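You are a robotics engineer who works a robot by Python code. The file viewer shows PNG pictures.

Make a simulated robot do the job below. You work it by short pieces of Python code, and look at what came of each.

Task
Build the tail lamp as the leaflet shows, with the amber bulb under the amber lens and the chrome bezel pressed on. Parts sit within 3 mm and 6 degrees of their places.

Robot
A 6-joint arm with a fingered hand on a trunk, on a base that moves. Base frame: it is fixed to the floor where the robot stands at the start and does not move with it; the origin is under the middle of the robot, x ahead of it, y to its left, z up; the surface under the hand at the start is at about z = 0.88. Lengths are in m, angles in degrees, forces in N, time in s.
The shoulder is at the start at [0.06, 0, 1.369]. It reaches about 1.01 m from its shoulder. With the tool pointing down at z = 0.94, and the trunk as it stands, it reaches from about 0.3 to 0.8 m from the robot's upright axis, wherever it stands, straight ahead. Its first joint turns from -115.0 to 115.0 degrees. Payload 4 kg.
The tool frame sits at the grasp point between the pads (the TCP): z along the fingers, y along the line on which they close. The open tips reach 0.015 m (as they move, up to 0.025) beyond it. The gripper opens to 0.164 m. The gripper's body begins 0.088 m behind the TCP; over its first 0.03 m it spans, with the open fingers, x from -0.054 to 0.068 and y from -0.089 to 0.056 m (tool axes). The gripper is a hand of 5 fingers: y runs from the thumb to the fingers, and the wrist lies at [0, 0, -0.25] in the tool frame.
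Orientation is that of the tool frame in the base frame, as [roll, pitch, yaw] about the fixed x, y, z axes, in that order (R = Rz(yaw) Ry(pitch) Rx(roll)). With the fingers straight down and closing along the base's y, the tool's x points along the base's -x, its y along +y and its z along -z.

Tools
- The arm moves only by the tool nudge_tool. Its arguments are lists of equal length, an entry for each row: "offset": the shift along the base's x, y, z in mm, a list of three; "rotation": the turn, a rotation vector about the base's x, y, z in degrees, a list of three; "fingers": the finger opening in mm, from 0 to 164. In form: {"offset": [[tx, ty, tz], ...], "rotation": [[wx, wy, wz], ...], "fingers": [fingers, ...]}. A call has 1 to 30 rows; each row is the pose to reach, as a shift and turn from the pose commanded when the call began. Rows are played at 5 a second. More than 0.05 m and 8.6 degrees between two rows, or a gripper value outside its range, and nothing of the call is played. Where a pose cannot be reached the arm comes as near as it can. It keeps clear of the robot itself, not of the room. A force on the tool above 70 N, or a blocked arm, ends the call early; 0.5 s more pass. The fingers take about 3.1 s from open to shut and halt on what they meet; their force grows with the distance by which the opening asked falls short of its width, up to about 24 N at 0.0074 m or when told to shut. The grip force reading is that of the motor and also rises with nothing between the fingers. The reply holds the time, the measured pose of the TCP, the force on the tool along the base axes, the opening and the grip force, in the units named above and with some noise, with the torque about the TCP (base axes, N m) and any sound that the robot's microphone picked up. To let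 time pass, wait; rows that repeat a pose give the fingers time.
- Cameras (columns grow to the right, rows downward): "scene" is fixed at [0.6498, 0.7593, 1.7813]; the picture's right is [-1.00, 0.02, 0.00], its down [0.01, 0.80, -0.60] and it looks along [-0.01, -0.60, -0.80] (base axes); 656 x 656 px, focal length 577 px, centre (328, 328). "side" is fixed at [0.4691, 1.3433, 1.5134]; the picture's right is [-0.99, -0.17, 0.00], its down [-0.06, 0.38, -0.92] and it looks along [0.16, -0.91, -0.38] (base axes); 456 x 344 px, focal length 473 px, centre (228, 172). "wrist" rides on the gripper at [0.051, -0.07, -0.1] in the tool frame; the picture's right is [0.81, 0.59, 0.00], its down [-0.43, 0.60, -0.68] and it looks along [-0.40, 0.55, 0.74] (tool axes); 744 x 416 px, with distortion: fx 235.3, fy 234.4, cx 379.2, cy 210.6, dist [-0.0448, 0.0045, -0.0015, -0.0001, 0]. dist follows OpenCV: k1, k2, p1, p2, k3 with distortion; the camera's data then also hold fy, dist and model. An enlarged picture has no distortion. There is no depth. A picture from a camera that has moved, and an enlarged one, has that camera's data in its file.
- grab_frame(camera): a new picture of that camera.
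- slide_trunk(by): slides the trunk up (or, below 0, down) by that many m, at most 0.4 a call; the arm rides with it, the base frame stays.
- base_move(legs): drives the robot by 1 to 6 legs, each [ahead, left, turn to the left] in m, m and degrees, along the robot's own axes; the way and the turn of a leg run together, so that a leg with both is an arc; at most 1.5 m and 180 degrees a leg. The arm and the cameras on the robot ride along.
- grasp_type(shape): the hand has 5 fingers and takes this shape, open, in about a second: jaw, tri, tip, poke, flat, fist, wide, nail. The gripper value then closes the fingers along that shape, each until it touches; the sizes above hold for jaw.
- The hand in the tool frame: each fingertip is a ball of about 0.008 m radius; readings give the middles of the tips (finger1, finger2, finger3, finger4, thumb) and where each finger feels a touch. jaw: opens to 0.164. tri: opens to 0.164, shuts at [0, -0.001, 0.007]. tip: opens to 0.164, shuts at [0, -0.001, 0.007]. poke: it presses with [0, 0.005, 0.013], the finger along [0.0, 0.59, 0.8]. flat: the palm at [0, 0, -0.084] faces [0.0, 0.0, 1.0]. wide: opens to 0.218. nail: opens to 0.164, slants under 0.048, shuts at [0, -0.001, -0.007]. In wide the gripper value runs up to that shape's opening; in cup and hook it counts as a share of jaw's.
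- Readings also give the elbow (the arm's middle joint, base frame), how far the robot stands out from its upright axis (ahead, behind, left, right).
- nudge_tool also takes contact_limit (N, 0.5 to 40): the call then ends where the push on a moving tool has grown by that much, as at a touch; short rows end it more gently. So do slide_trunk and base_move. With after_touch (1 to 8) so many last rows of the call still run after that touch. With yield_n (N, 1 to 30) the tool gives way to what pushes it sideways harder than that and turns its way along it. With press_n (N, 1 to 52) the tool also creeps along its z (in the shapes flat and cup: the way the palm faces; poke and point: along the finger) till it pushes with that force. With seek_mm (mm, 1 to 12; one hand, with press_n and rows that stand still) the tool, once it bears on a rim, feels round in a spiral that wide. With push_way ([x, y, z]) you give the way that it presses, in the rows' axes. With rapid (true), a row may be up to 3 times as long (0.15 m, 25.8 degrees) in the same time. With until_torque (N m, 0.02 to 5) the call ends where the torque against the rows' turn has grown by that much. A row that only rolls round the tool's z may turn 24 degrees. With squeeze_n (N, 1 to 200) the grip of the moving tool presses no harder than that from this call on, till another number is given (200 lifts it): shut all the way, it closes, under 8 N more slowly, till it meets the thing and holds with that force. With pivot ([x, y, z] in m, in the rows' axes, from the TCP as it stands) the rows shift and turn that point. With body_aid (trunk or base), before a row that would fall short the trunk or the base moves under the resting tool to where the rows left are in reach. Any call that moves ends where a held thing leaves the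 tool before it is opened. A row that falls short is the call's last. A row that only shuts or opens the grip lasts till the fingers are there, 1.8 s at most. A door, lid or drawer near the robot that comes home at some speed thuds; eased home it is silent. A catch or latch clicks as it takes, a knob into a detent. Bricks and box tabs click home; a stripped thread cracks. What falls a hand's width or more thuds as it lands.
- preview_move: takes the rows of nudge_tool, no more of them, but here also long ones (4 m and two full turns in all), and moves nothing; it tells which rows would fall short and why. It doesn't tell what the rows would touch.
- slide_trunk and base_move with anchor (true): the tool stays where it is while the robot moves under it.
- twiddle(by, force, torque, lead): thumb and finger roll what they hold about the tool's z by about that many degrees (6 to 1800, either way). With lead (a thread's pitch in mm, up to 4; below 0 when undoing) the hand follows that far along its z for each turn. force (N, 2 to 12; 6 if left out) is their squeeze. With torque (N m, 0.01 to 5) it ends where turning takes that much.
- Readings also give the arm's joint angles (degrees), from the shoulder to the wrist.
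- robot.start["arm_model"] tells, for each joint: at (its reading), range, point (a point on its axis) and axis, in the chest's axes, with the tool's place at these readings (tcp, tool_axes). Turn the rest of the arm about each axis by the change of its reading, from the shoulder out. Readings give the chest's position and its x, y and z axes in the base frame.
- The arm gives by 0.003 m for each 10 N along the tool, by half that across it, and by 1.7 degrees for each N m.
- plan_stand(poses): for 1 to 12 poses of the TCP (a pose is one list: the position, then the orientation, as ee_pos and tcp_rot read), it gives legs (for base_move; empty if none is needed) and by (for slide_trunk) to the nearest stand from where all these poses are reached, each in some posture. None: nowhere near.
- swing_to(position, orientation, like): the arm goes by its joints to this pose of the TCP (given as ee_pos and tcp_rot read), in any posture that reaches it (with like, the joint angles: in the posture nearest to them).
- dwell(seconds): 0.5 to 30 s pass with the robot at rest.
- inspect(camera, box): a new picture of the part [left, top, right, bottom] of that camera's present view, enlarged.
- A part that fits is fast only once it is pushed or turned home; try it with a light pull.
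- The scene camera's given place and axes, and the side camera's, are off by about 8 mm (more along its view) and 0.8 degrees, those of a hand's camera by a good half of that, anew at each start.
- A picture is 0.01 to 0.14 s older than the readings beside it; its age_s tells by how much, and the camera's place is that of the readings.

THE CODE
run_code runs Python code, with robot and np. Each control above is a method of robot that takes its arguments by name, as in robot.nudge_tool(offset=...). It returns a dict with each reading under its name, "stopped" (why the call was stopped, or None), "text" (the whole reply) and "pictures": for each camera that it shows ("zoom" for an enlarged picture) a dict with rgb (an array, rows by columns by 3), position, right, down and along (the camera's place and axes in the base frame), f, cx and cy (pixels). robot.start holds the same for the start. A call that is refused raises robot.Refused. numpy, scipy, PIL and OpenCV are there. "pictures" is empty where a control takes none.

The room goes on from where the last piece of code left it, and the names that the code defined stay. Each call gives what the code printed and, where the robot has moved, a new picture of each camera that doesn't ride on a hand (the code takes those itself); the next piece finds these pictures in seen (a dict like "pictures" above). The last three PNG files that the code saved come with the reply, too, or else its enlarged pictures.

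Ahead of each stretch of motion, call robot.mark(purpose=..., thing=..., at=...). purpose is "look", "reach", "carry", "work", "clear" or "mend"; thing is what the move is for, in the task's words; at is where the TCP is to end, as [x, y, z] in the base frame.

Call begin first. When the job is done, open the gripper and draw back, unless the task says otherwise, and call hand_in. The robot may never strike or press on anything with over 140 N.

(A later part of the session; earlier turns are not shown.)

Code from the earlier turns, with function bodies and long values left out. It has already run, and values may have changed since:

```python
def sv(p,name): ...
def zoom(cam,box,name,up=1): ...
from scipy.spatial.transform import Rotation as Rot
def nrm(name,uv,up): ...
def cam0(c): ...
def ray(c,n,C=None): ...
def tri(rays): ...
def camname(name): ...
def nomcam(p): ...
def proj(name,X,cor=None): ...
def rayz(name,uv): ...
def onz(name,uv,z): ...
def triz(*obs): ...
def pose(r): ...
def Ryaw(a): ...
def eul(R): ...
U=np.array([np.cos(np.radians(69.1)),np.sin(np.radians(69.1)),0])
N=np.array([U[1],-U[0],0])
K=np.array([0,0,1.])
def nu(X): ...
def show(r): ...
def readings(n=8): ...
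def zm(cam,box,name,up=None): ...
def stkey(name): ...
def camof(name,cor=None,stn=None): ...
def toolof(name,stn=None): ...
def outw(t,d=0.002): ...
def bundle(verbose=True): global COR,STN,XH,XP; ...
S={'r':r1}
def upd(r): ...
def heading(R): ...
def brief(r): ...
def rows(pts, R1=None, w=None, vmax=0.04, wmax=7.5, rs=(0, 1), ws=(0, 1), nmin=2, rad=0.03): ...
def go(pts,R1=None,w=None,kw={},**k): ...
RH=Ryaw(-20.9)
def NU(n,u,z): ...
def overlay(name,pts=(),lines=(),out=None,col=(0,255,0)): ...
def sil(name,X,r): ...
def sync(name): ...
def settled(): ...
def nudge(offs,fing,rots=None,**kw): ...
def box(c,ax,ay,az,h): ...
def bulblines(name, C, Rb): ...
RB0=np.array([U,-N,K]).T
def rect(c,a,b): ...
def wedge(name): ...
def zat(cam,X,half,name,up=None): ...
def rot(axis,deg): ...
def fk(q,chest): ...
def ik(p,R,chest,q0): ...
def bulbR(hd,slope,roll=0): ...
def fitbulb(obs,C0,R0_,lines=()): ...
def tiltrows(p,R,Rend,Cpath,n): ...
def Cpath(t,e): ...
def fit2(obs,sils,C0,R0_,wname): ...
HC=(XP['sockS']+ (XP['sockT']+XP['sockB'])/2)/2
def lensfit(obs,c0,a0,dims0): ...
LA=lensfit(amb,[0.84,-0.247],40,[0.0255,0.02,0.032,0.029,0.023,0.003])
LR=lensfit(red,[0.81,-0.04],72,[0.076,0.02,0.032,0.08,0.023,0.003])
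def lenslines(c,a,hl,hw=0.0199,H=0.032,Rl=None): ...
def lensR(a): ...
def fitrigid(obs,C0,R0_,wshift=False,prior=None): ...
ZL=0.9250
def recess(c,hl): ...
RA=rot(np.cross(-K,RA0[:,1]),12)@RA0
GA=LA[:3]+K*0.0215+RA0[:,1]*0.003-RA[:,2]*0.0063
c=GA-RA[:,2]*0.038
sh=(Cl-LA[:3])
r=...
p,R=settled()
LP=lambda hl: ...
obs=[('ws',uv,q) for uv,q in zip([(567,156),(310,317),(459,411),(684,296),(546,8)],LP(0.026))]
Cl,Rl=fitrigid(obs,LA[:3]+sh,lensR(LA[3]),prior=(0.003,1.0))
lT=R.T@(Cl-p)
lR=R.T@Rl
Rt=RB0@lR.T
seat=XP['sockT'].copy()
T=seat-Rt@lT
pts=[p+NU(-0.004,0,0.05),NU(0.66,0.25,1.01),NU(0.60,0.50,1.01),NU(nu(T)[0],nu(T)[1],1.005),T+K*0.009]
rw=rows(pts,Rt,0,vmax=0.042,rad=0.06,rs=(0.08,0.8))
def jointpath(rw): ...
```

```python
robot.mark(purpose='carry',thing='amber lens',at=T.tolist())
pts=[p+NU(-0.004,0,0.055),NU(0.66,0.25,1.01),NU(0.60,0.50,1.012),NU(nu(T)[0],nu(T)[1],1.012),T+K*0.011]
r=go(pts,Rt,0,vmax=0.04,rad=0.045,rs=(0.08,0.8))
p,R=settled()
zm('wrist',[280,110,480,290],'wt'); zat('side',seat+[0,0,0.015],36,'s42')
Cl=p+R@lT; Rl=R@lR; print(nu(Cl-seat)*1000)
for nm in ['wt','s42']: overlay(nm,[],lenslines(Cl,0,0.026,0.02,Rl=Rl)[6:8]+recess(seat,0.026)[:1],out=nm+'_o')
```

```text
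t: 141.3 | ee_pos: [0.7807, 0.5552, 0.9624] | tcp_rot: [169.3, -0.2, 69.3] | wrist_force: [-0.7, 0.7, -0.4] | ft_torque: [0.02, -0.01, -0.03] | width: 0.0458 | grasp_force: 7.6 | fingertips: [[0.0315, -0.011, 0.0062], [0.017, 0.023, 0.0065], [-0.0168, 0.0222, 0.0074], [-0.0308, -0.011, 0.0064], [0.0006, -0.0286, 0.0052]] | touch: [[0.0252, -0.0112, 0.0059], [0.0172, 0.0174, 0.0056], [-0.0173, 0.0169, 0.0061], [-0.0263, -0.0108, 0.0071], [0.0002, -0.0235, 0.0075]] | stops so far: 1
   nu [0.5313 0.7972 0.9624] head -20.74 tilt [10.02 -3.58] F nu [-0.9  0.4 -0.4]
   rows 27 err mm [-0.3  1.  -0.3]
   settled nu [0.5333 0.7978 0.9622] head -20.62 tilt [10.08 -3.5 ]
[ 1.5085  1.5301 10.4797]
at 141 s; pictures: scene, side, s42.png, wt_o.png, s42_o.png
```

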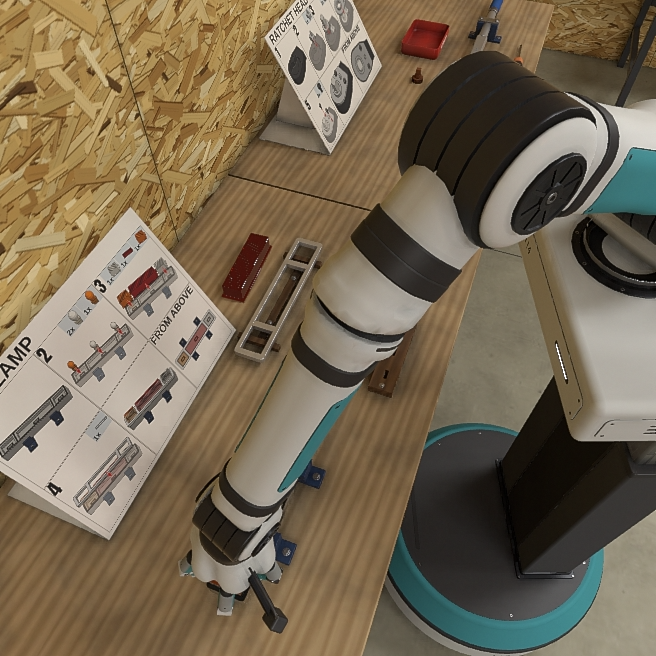

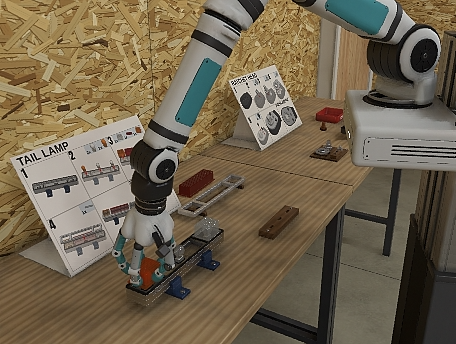

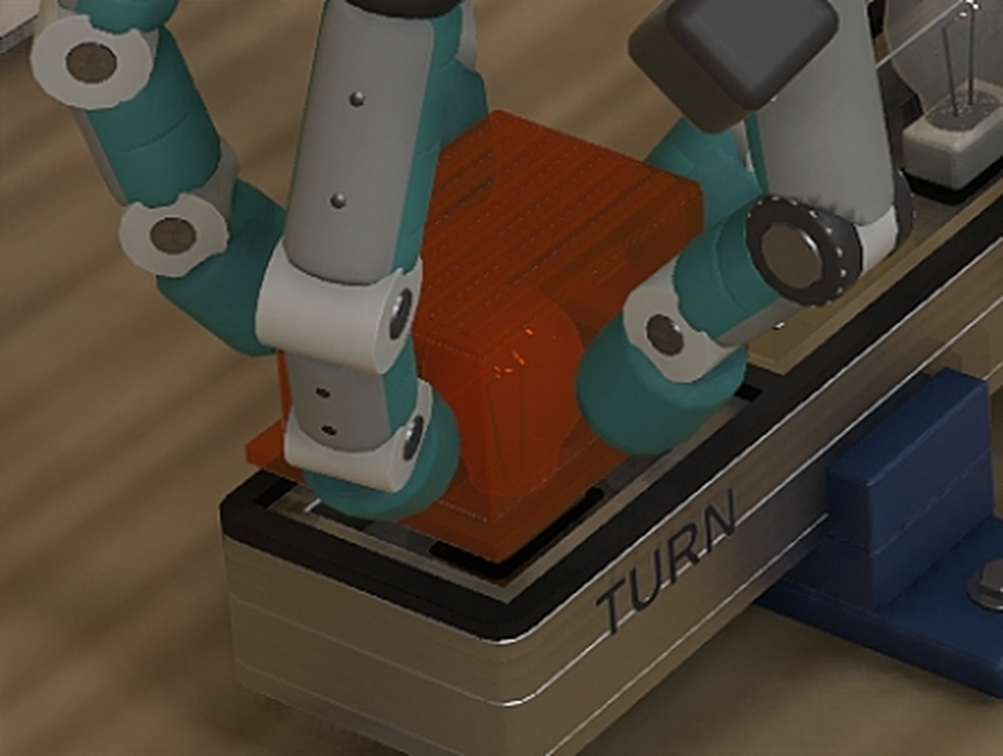

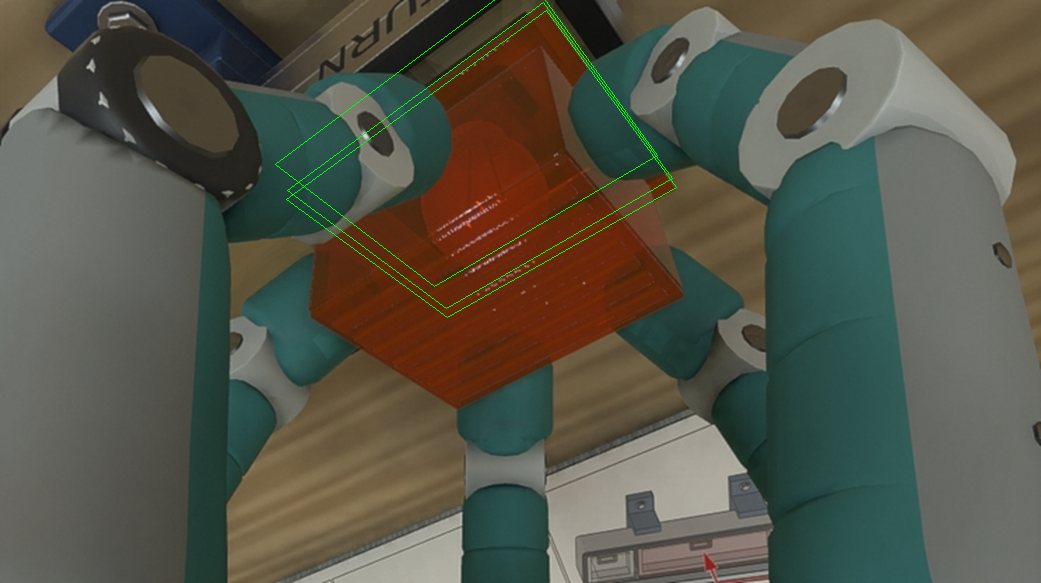

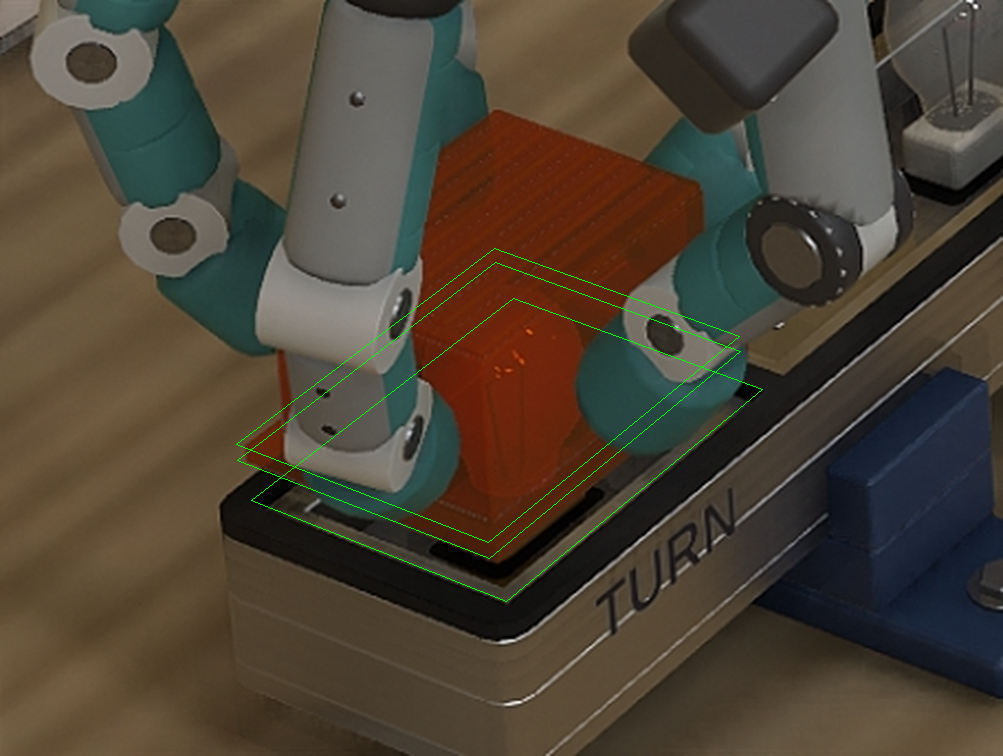

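```python
zm('wrist',[320,60,460,175],'wu')
overlay('wu',[XP['scrF+']],lenslines(Cl,0,0.026,0.02,Rl=Rl)[6:8]+recess(seat,0.026)[:1],out='wu_o')
```

```text
at 141 s; pictures: wu.png, wu_o.png
```

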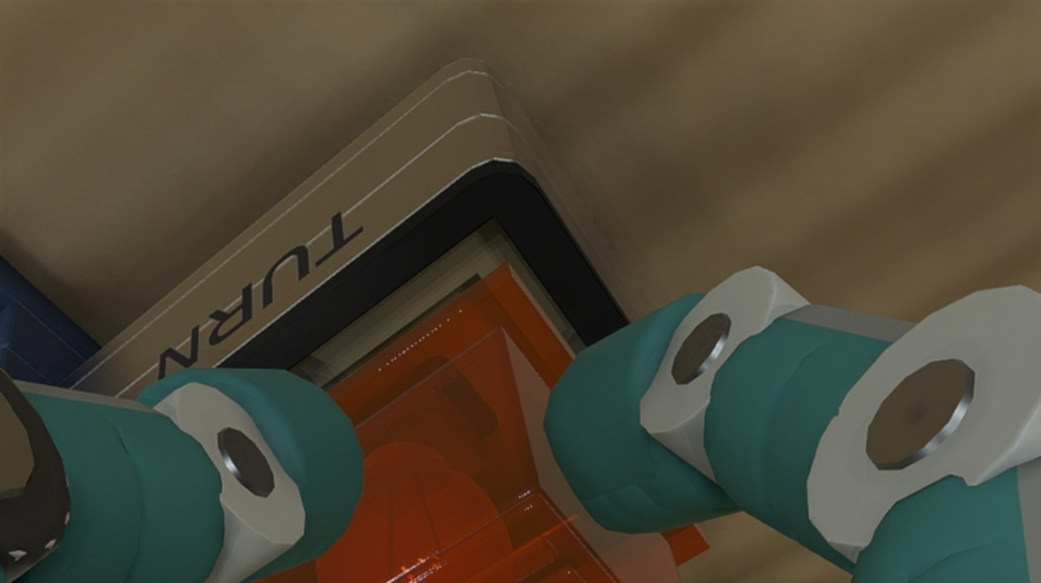

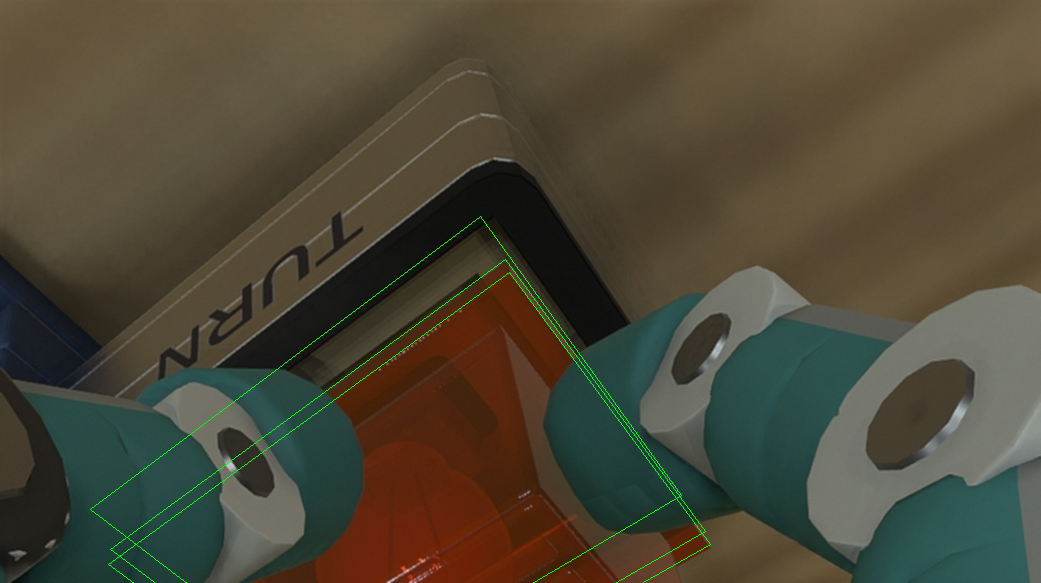

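```python
l=NU(-0.0006,-0.0002,0)
r=nudge([l-K*z for z in (0.003,0.006,0.008,0.010,0.012,0.014)],0,contact_limit=6)
p,R=settled(); print(nu(p+R@lT-seat)*1000)
zm('wrist',[310,80,470,210],'wv'); zat('side',seat+[0,0,0.008],32,'s43')
```

```text
STOPPED: stopped in row 5: the force on the tool changed by as much as was asked; the commanded pose now lies on the row's line, as far along as the tool got
t: 142.9 | ee_pos: [0.7808, 0.5563, 0.9556] | tcp_rot: [169.3, -0.2, 69.3] | wrist_force: [-1.1, -0.6, 2.2] | ft_torque: [0.02, 0.01, 0.04] | width: 0.0458 | grasp_force: 7.2 | fingertips: [[0.0315, -0.011, 0.0062], [0.017, 0.023, 0.0065], [-0.0168, 0.0222, 0.0074], [-0.0308, -0.011, 0.0064], [0.0006, -0.0286, 0.0052]] | touch: [[0.0259, -0.011, 0.0055], [0.0169, 0.0169, 0.0045], [-0.0167, 0.017, 0.0061], [-0.0263, -0.0111, 0.007], [0.0001, -0.024, 0.0075]] | stops so far: 1 | stopped in row 5: the force on the tool changed by as much as was asked; the commanded pose now lies on the row's line, as far along as the tool got
   nu [0.531  0.7982 0.9556] head -20.74 tilt [10.02 -3.58] F nu [-0.8 -1.   2.2]
   settled nu [0.5332 0.7978 0.9568] head -20.74 tilt [ 9.97 -3.54]
[1.4301 1.5368 5.0857]
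at 143 s; pictures: scene, side, wv.png, s43.png
```

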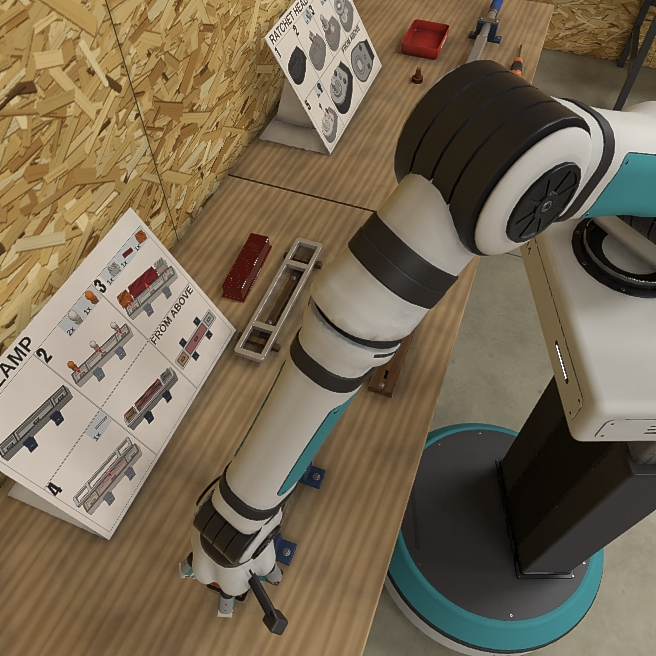

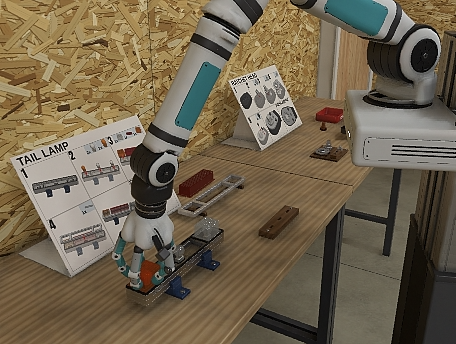

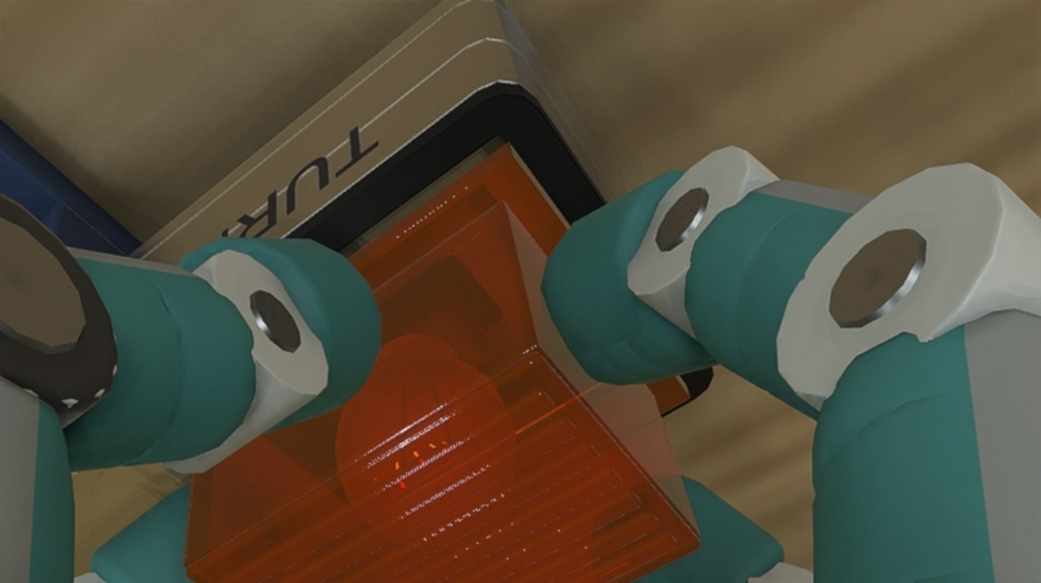

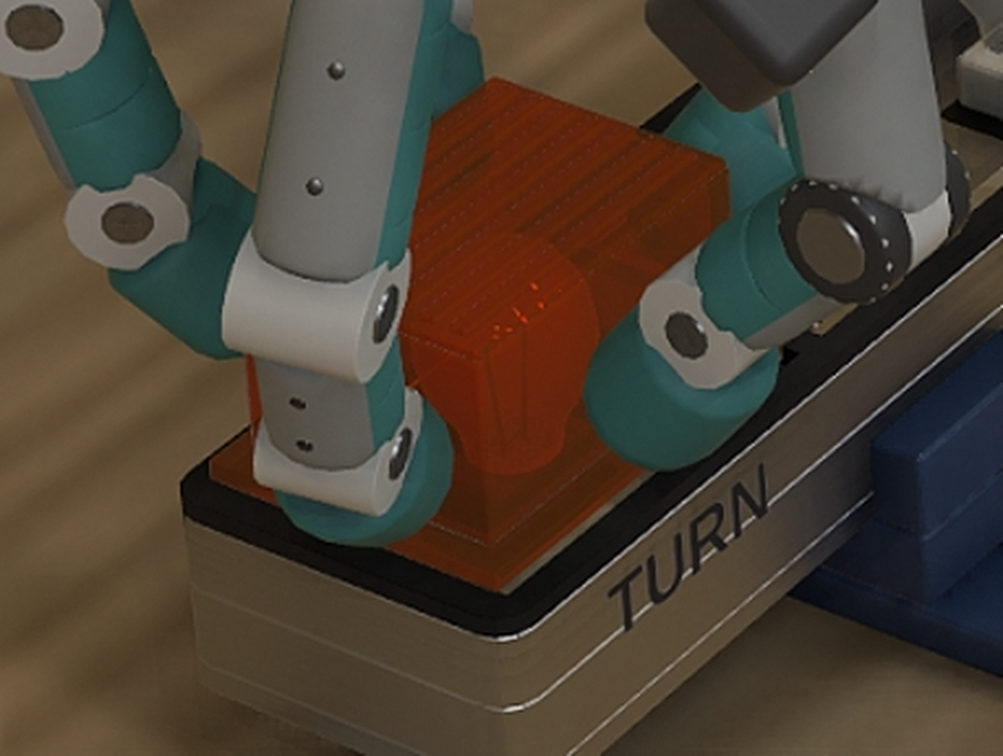

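```python
l=NU(-0.0013,-0.0008,0)
r=nudge([l*0.5+K*0.0008,l+K*0.0003,l-K*0.0015,l-K*0.0035,l-K*0.0055,l-K*0.007],0,contact_limit=7)
p,R=settled(); print(nu(p+R@lT-seat)*1000)
zm('wrist',[310,80,470,210],'ww'); zat('side',seat+[0,0,0.008],32,'s44')
```

```text
STOPPED: stopped in row 6: the force on the tool changed by as much as was asked; the commanded pose now lies on the row's line, as far along as the tool got
t: 144.7 | ee_pos: [0.781, 0.5554, 0.9532] | tcp_rot: [169.3, -0.1, 69.3] | wrist_force: [-0.1, 0.3, 1.6] | ft_torque: [-0.02, 0.05, -0.03] | width: 0.0457 | grasp_force: 6.8 | fingertips: [[0.0315, -0.011, 0.0062], [0.017, 0.023, 0.0065], [-0.0168, 0.0222, 0.0074], [-0.0308, -0.011, 0.0064], [0.0006, -0.0286, 0.0052]] | touch: [[0.026, -0.0115, 0.0062], [0.0167, 0.017, 0.0046], [-0.0175, 0.0173, 0.0063], [-0.0261, -0.0109, 0.0068], [-0.0003, -0.0241, 0.007]] | stops so far: 1 | stopped in row 6: the force on the tool changed by as much as was asked; the commanded pose now lies on the row's line, as far along as the tool got
   nu [0.5315 0.7975 0.9532] head -20.72 tilt [ 9.99 -3.67] F nu [-0.2  0.2  1.6]
   settled nu [0.5315 0.7963 0.9523] head -20.65 tilt [ 9.9  -3.53]
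[-0.3705 -0.0279  0.6082]
at 145 s; pictures: scene, side, ww.png, s44.png
```

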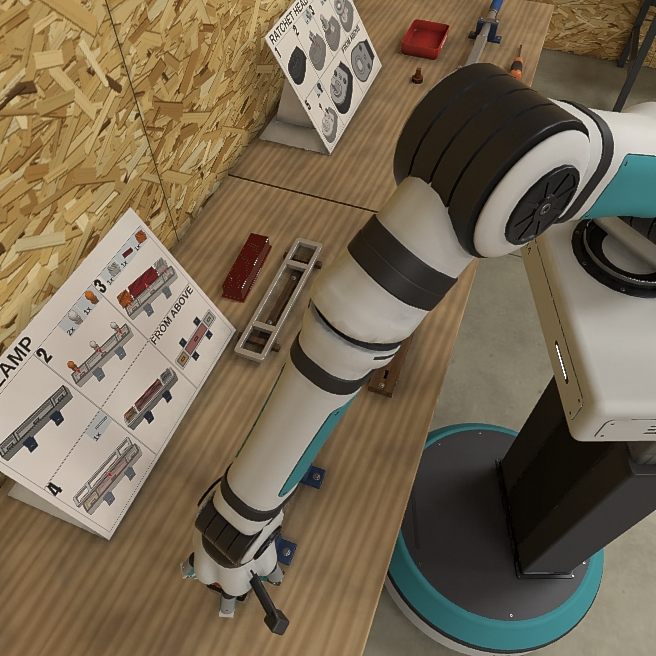

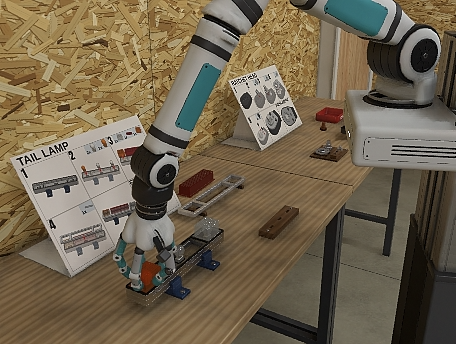

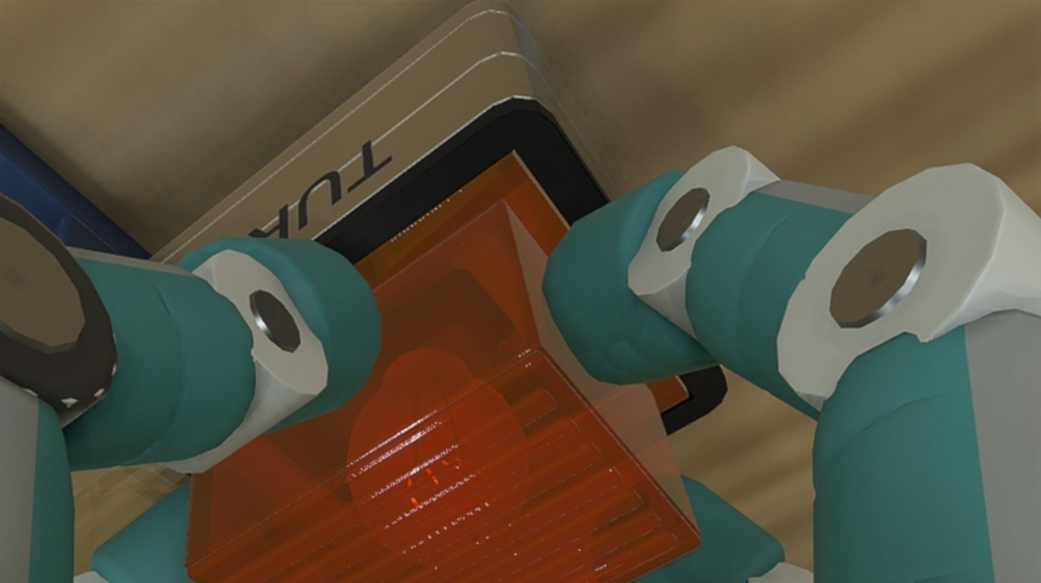

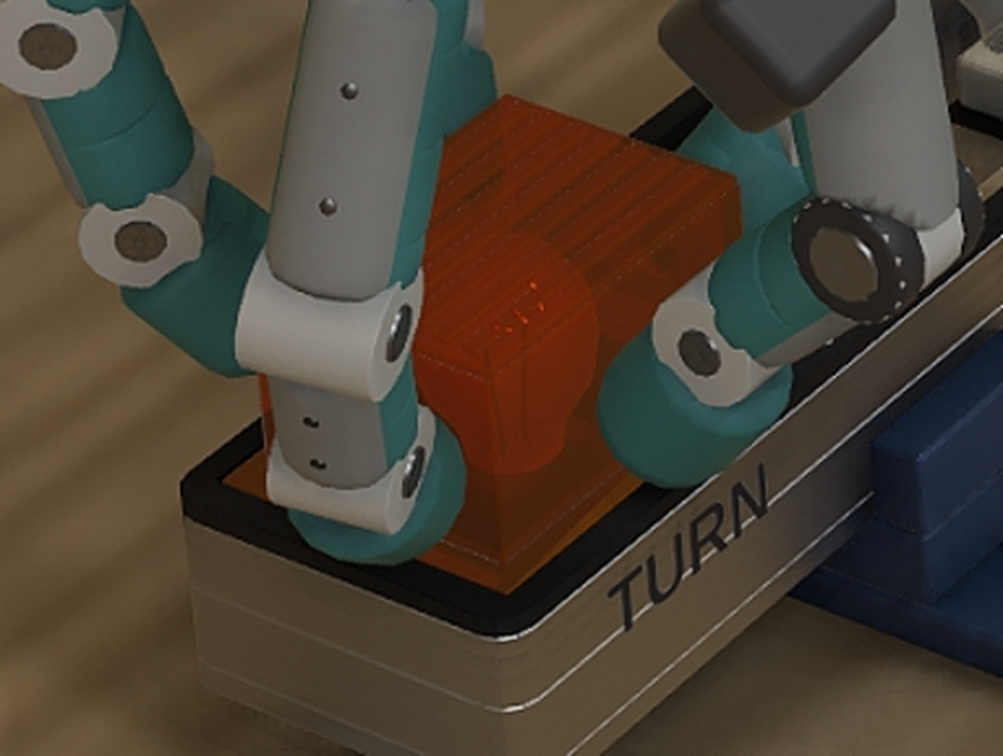

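```python
robot.mark(purpose='clear',thing='amber lens',at=(T+K*0.065).tolist())
r=nudge([[0,0,0]],63)
p,R=settled(); S['p'],S['R']=p,R
r=go([p-R[:,2]*0.035,p-R[:,2]*0.035+NU(0,-0.015,0.035)],RH,70,vmax=0.03,rad=0.015,rs=(0.5,1))
r=robot.grasp_type(shape='tri'); S['w']=164; brief(r)
RR=Ryaw(LR[3]-90)
GR=LR[:3]+K*(0.024+0.0063)-RR[:,1]*0.002
robot.mark(purpose='reach',thing='red lens',at=GR.tolist())
pts=[NU(0.60,0.27,1.02),NU(nu(GR)[0],nu(GR)[1],1.0),GR+K*0.035]
r=go(pts,RR,76,vmax=0.045,rad=0.07,ws=(0,0.8))
p,R=settled()
zm('wrist',[240,20,560,270],'wx'); overlay('wx',[],lenslines(LR[:3],LR[3],0.076),out='wx_o')
zat('side',HC+[0,0,0.01],66,'s45')
```

```text
t: 146.0 | ee_pos: [0.7797, 0.555, 0.952] | tcp_rot: [169.3, -0.1, 69.3] | wrist_force: [0.0, -0.6, 0.5] | mean force: [0.36, -0.17, 1.3] | ft_torque: [0.04, 0.01, -0.02] | width: 0.0615 | grasp_force: 0.0 | fingertips: [[0.0388, -0.0131, 0.0064], [0.0233, 0.0325, 0.0073], [-0.0238, 0.031, 0.0079], [-0.0383, -0.0117, 0.0071], [-0.0002, -0.0396, 0.0071]] | stops so far: 1
   nu [0.5304 0.7966 0.952 ] head -20.72 tilt [ 9.99 -3.67] F nu [ 0.2 -0.6  0.5]
   settled nu [0.5307 0.795  0.9521] head -20.74 tilt [ 9.99 -3.54]
t: 147.3 | ee_pos: [0.7682, 0.5433, 1.0225] | tcp_rot: [179.7, 0.4, 68.9] | wrist_force: [0.0, 0.3, 0.0] | ft_torque: [0.01, 0.02, 0.01] | width: 0.0678 | grasp_force: 0.0 | fingertips: [[0.0407, -0.0129, 0.0066], [0.0251, 0.0348, 0.0064], [-0.025, 0.0338, 0.007], [-0.0408, -0.0126, 0.0075], [-0.0003, -0.0431, 0.007]] | stops so far: 1
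   nu [0.5238 0.7816 1.0225] head -21.10 tilt [ 0.14 -0.48] F nu [-0.1  0.3  0. ]
   rows 4 err mm [0.3 1.7 1. ]
t: 148.2 | ee_pos: [0.7683, 0.5429, 1.0224] | tcp_rot: [179.7, 0.4, 68.9] | wrist_force: [-0.1, -0.2, -0.1] | ft_torque: [0.03, 0.02, 0.03] | width: 0.1584 | grasp_force: 0.1 | fingertips: [[0.1043, -0.0341, -0.0034], [0.0512, 0.0718, 0.0069], [-0.0525, 0.0721, 0.0069], [-0.1104, -0.0361, -0.01], [0.0003, -0.089, 0.0072]] | stops so far: 1
   nu [0.5241 0.7813 1.0224] head -21.10 tilt [ 0.14 -0.48] F nu [-0.  -0.2 -0.1]
t: 153.1 | ee_pos: [0.8102, -0.038, 0.9451] | tcp_rot: [-179.7, 0.1, 72.2] | wrist_force: [-0.9, 0.2, 0.2] | ft_torque: [0.01, -0.04, 0.04] | width: 0.0762 | grasp_force: 0.0 | fingertips: [[0.1104, -0.0358, -0.0085], [0.0269, 0.0365, 0.0061], [-0.0276, 0.0374, 0.0071], [-0.1121, -0.036, -0.0094], [0.0004, -0.0463, 0.0057]] | stops so far: 1
   nu [0.7704 0.2535 0.9451] head -17.80 tilt [-0.32 -0.  ] F nu [-0.9 -0.1  0.2]
   rows 19 err mm [1.4 1.2 1.7]
   settled nu [0.7691 0.2542 0.9431] head -17.85 tilt [-0.03  0.1 ]
at 153 s; pictures: scene, side, wx.png, wx_o.png, s45.png
```

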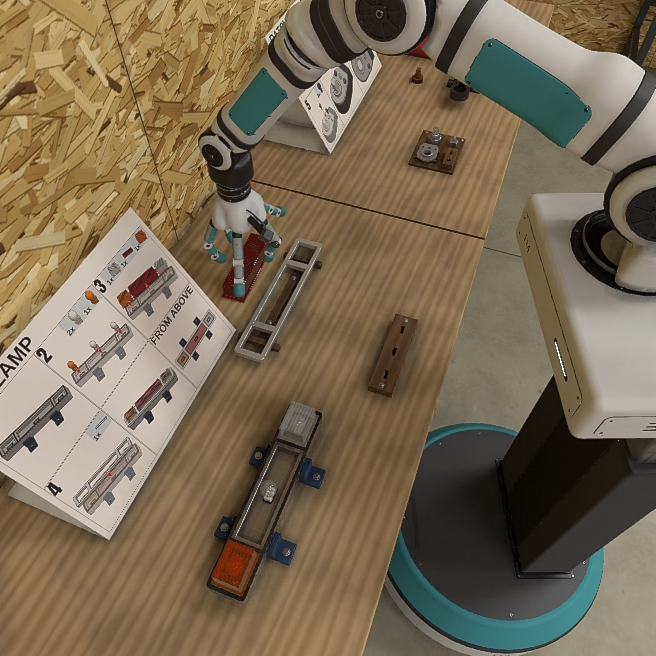

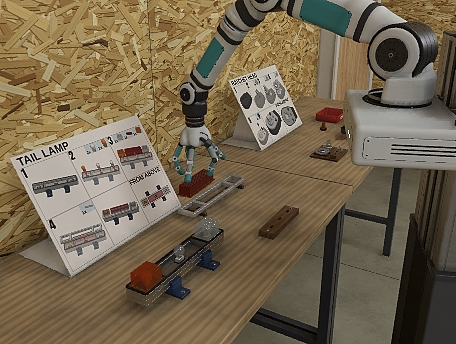

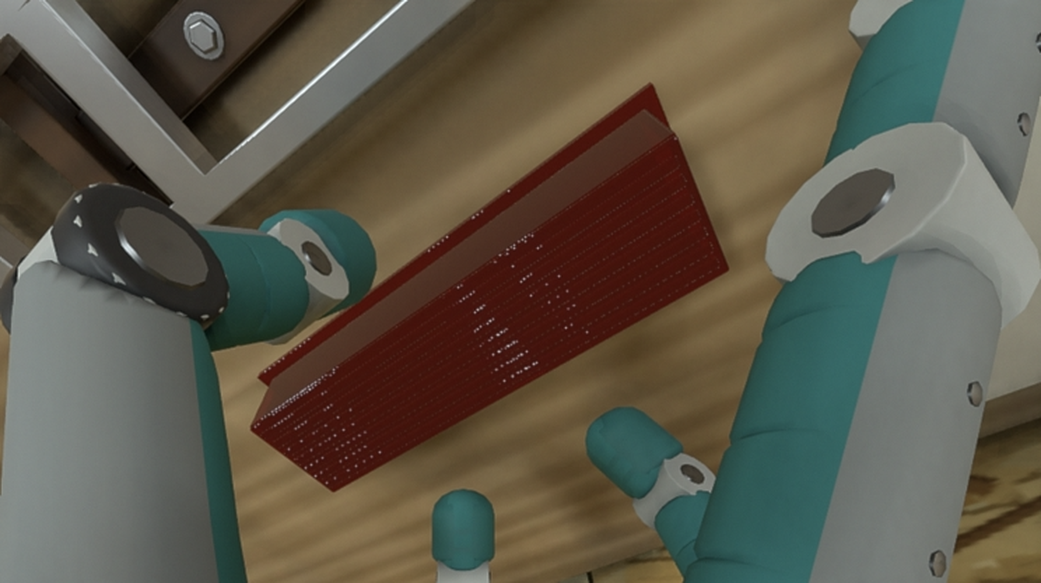

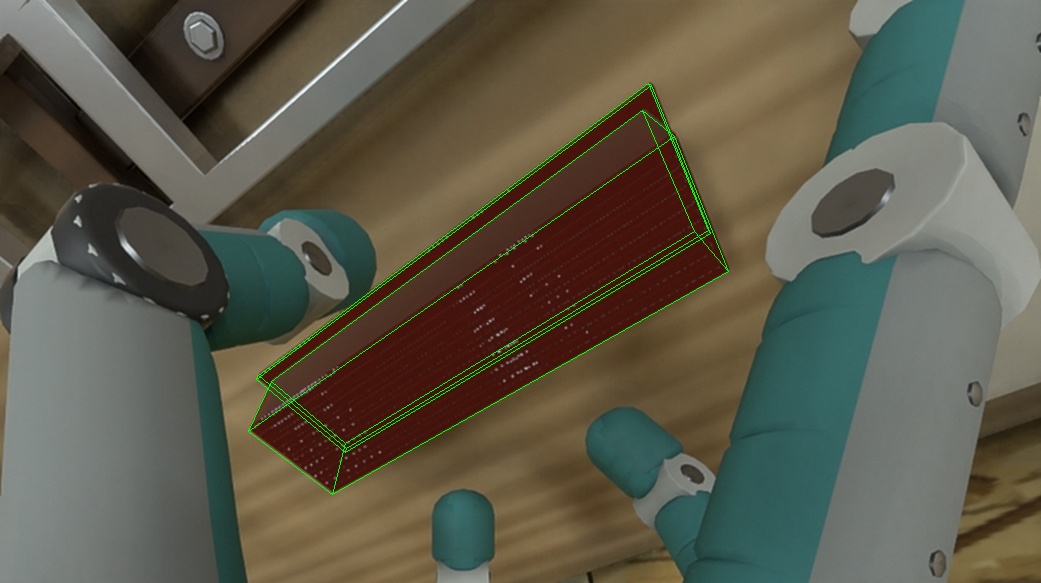

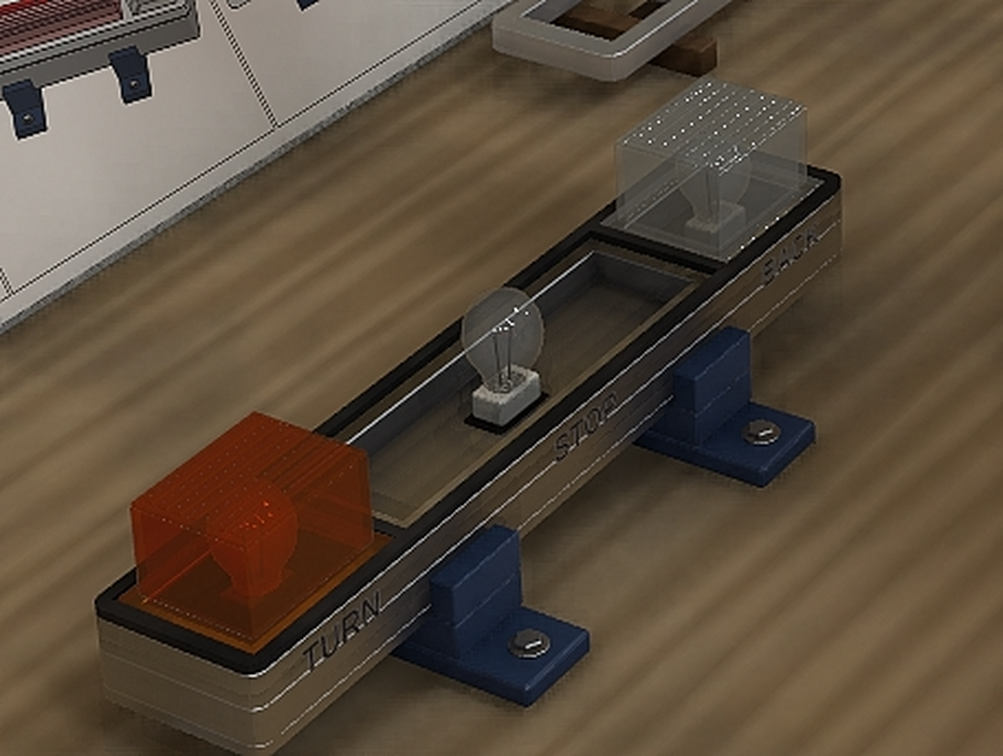

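```python
S['p'],S['R']=p,R
r=go([GR],RR,70,vmax=0.016,kw=dict(contact_limit=4))
p,R=settled()
if not r['stopped']:
    r=nudge([[0,0,0]]*5,0,squeeze_n=8)
p,R=settled()
zm('wrist',[230,40,570,320],'wy'); overlay('wy',[],lenslines(LR[:3],LR[3],0.076),out='wy_o'); zat('side',LR[:3]+[0,0,0.02],45,'s46')
```

```text
t: 155.0 | ee_pos: [0.8093, -0.0407, 0.9106] | tcp_rot: [-179.7, 0.1, 72.2] | wrist_force: [0.5, 0.2, 0.6] | ft_torque: [-0.02, -0.01, 0.0] | width: 0.0695 | grasp_force: 0.2 | fingertips: [[0.1118, -0.0366, -0.0119], [0.0254, 0.0339, 0.0072], [-0.0252, 0.035, 0.0063], [-0.1117, -0.0376, -0.0088], [-0.0005, -0.0416, 0.0055]] | stops so far: 1
   nu [0.7706 0.2507 0.9106] head -17.80 tilt [-0.32 -0.  ] F nu [0.4 0.4 0.6]
   rows 4 err mm [ 0.5 -1.5  2.2]
   settled nu [0.7718 0.2505 0.9089] head -17.82 tilt [-0.14  0.11]
t: 157.7 | ee_pos: [0.8094, -0.0393, 0.9101] | tcp_rot: [-179.7, 0.1, 72.2] | wrist_force: [-0.6, -0.3, 0.9] | mean force: [-0.02, 0.04, -0.1] | ft_torque: [0.04, -0.01, -0.01] | width: 0.0401 | grasp_force: 8.0 | fingertips: [[0.0962, -0.0311, 0.002], [0.0165, 0.0222, 0.0055], [-0.015, 0.0215, 0.0072], [-0.0898, -0.029, 0.0051], [0.0003, -0.0293, 0.0075]] | touch: [-, [0.0163, 0.0157, 0.0054], [-0.0154, 0.0163, 0.007], -, [0.0006, -0.024, 0.0073]] | stops so far: 1
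   nu [0.7702 0.252  0.9101] head -17.80 tilt [-0.32 -0.  ] F nu [-0.5 -0.5  0.9]
   settled nu [0.7716 0.2509 0.9087] head -17.82 tilt [-0.13  0.1 ]
at 158 s; pictures: scene, side, wy.png, wy_o.png, s46.png
```

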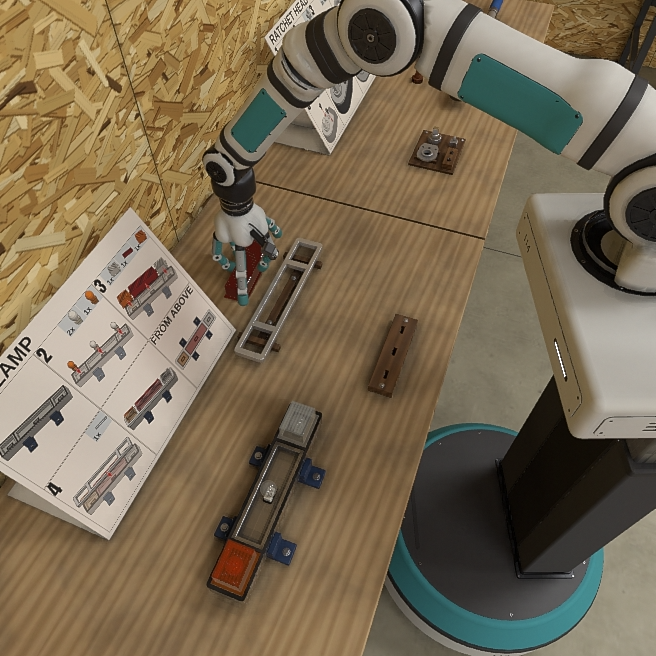

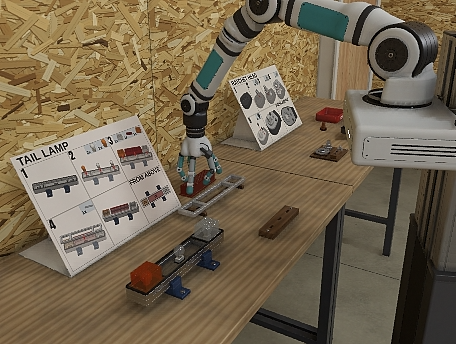

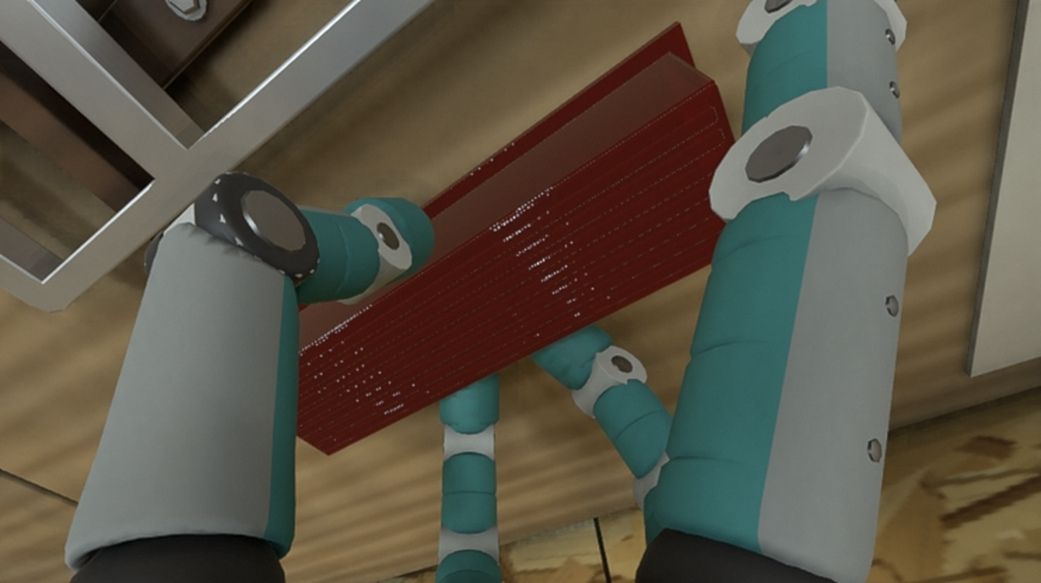

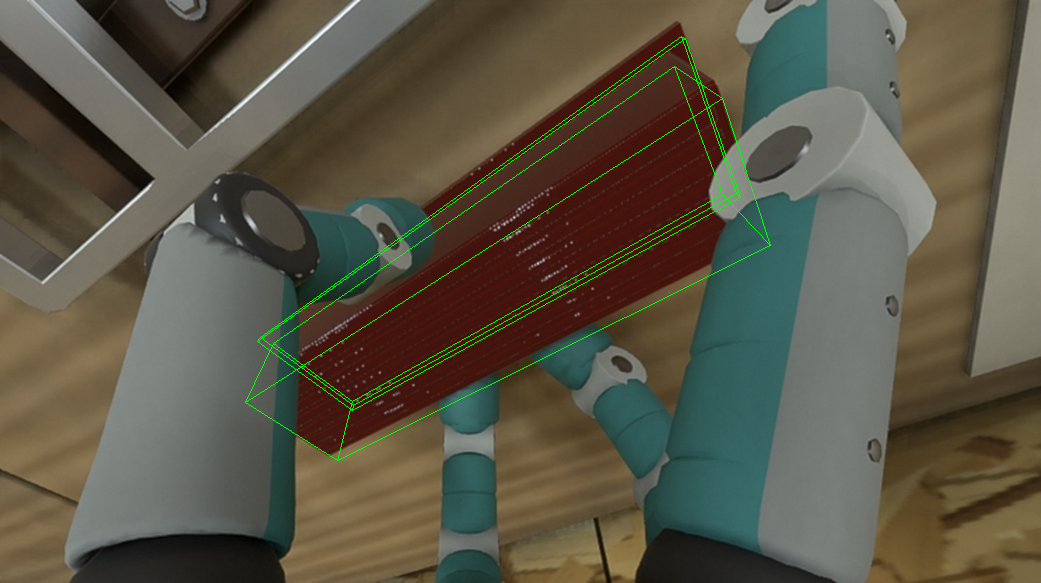

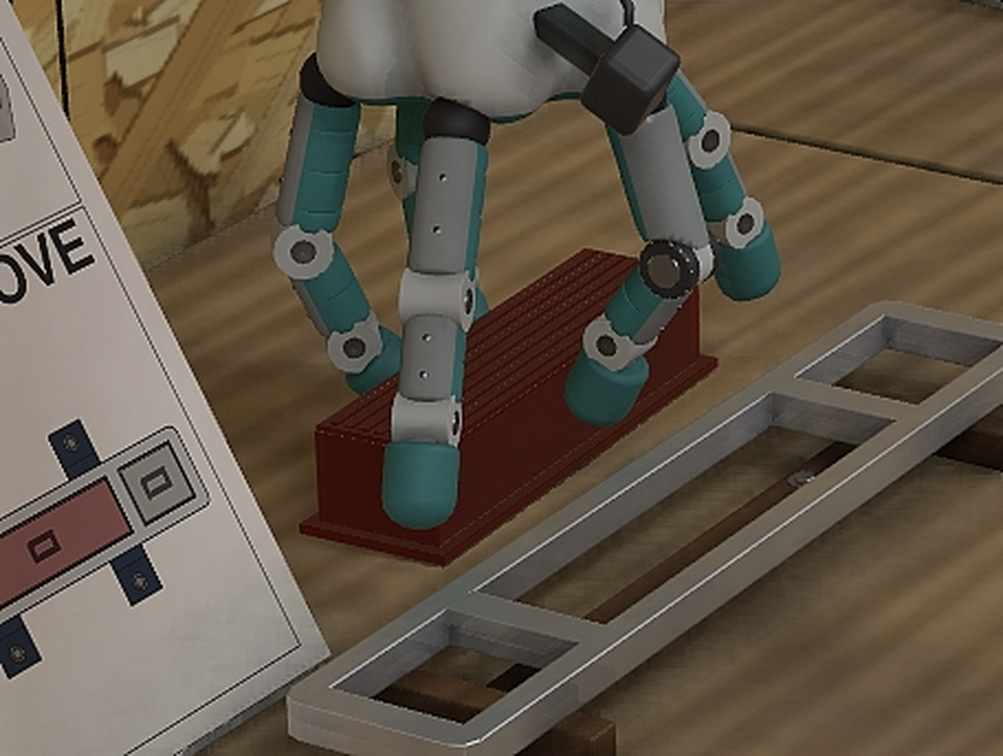

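```python
r=nudge([[0,0,0]]*3,0,squeeze_n=4)
```

```text
t: 158.7 | ee_pos: [0.8094, -0.0393, 0.9103] | tcp_rot: [-179.7, 0.1, 72.2] | wrist_force: [-0.7, 0.6, -0.4] | mean force: [-0.05, 0.04, 0.22] | ft_torque: [-0.03, 0.01, -0.03] | width: 0.0391 | grasp_force: 4.8 | fingertips: [[0.0944, -0.0307, 0.0037], [0.0152, 0.0224, 0.007], [-0.0162, 0.0216, 0.0071], [-0.0939, -0.0298, 0.0031], [0.0009, -0.0296, 0.007]] | touch: [-, [0.0163, 0.0157, 0.0074], [-0.015, 0.0163, 0.0069], -, [-0.0006, -0.0239, 0.0066]] | stops so far: 1
   nu [0.7702 0.252  0.9103] head -17.80 tilt [-0.32 -0.  ] F nu [-0.9  0.3 -0.4]
at 159 s; pictures: scene, side
```

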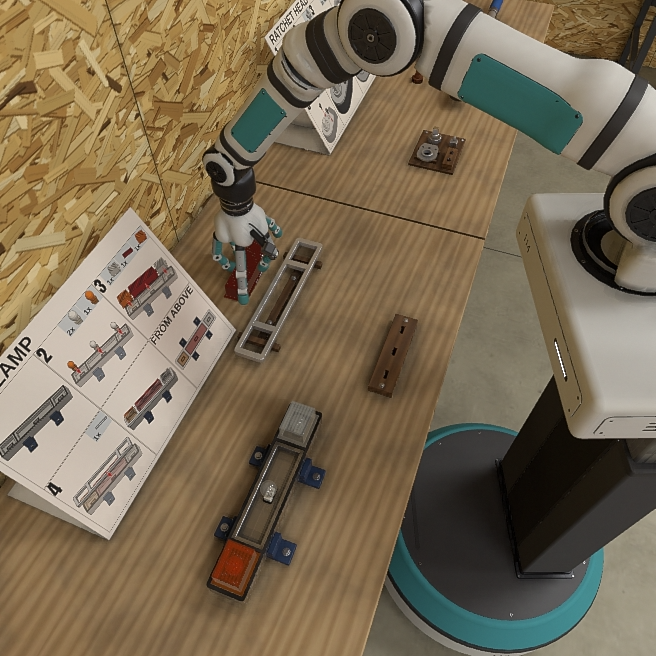

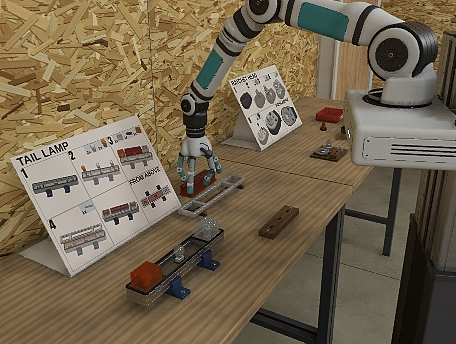

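```python
p,R=settled()
zm('wrist',[230,40,570,320],'wy')
obs=[('wy',(714,81),(0.076,0.02,0.032)),('wy',(329,456),(-0.076,-0.02,0.032)),('wy',(680,22),(0.08,0.024,0.0027)),('wy',(668,51),(0.076,0.02,0.0027)),
('s46',(316,428),(0.076,-0.02,0.032)),('s46',(586,248),(-0.076,-0.02,0.032)),('s46',(444,567),(0.08,0.024,0)),('s46',(299,522),(0.08,-0.024,0.0027)),('s46',(719,356),(-0.08,0.024,0.0027))]
Cl,Rl=fitrigid(obs,LR[:3],lensR(LR[3]),wshift=True,prior=(0.01,2.0)); print(nu(Cl-LR[:3])*1000,np.degrees(Rot.from_matrix(Rl@lensR(LR[3]).T).as_rotvec()))
lT=R.T@(Cl-p); lR=R.T@Rl; print(lT)
seat=HC.copy(); seat[2]=ZL
Qroll=rot(U,3.5)
if (Qroll@K)@N>0: Qroll=rot(U,-3.5)
near=seat-N*0.0241
Cs=near+Qroll@(N*0.024); Rt=Qroll@RB0@lR.T; T=Cs-Rt@lT; print(nu(T),heading(Rt))
robot.mark(purpose='carry',thing='red lens',at=T.tolist())
S['p'],S['R']=p,R
pts=[p+K*0.06,NU(0.60,0.29,1.01),NU(0.545,0.50,1.015),NU(nu(T)[0],nu(T)[1],1.012),T+K*0.042]
r=go(pts,Rt,0,vmax=0.036,rad=0.04,rs=(0.1,0.8),kw=dict(squeeze_n=7))
p,R=settled()
Cl=p+R@lT; Rl=R@lR; print(nu(Cl-Cs)*1000)
zm('wrist',[230,20,590,300],'wz'); zat('side',seat+[0,0,0.025],56,'s47')
for nm in ['wz','s47']: overlay(nm,[],lenslines(Cl,0,0.076,0.02,Rl=Rl)[6:8]+recess(seat,0.076)[:1],out=nm+'_o')
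```

```text
settled nu [0.7715 0.2509 0.9089] head -17.82 tilt [-0.14  0.12]
   res mm max 0.45 wrist shift [ 0.8  0.6 -0.1]
[-4.7056 -0.9817  0.1723] [-0.1025 -0.4976 -0.0447]
[ 0.0003 -0.0045  0.0306]
[0.5326 0.6802 0.9573] -20.784094216599
t: 164.0 | ee_pos: [0.7386, 0.4472, 0.9988] | tcp_rot: [176.8, 0.3, 69.3] | wrist_force: [-0.4, -0.4, -0.3] | ft_torque: [0.02, -0.01, 0.01] | width: 0.04 | grasp_force: 7.2 | fingertips: [[0.0895, -0.0288, 0.0049], [0.0152, 0.0224, 0.007], [-0.0173, 0.0209, 0.0069], [-0.0888, -0.0289, 0.0053], [0.0009, -0.0296, 0.007]] | touch: [-, [0.0159, 0.0161, 0.0065], [-0.016, 0.0162, 0.0064], -, [0.0002, -0.0241, 0.0069]] | stops so far: 1
   nu [0.5305 0.6813 0.9988] head -20.68 tilt [ 2.89 -1.41] F nu [-0.2 -0.5 -0.3]
   rows 21 err mm [-1.6  1.7 -0.5]
   settled nu [0.5325 0.6804 0.9983] head -20.62 tilt [ 2.85 -1.44]
[ 0.0811 -0.0866 40.9644]
at 164 s; pictures: scene, side, s47.png, wz_o.png, s47_o.png
```

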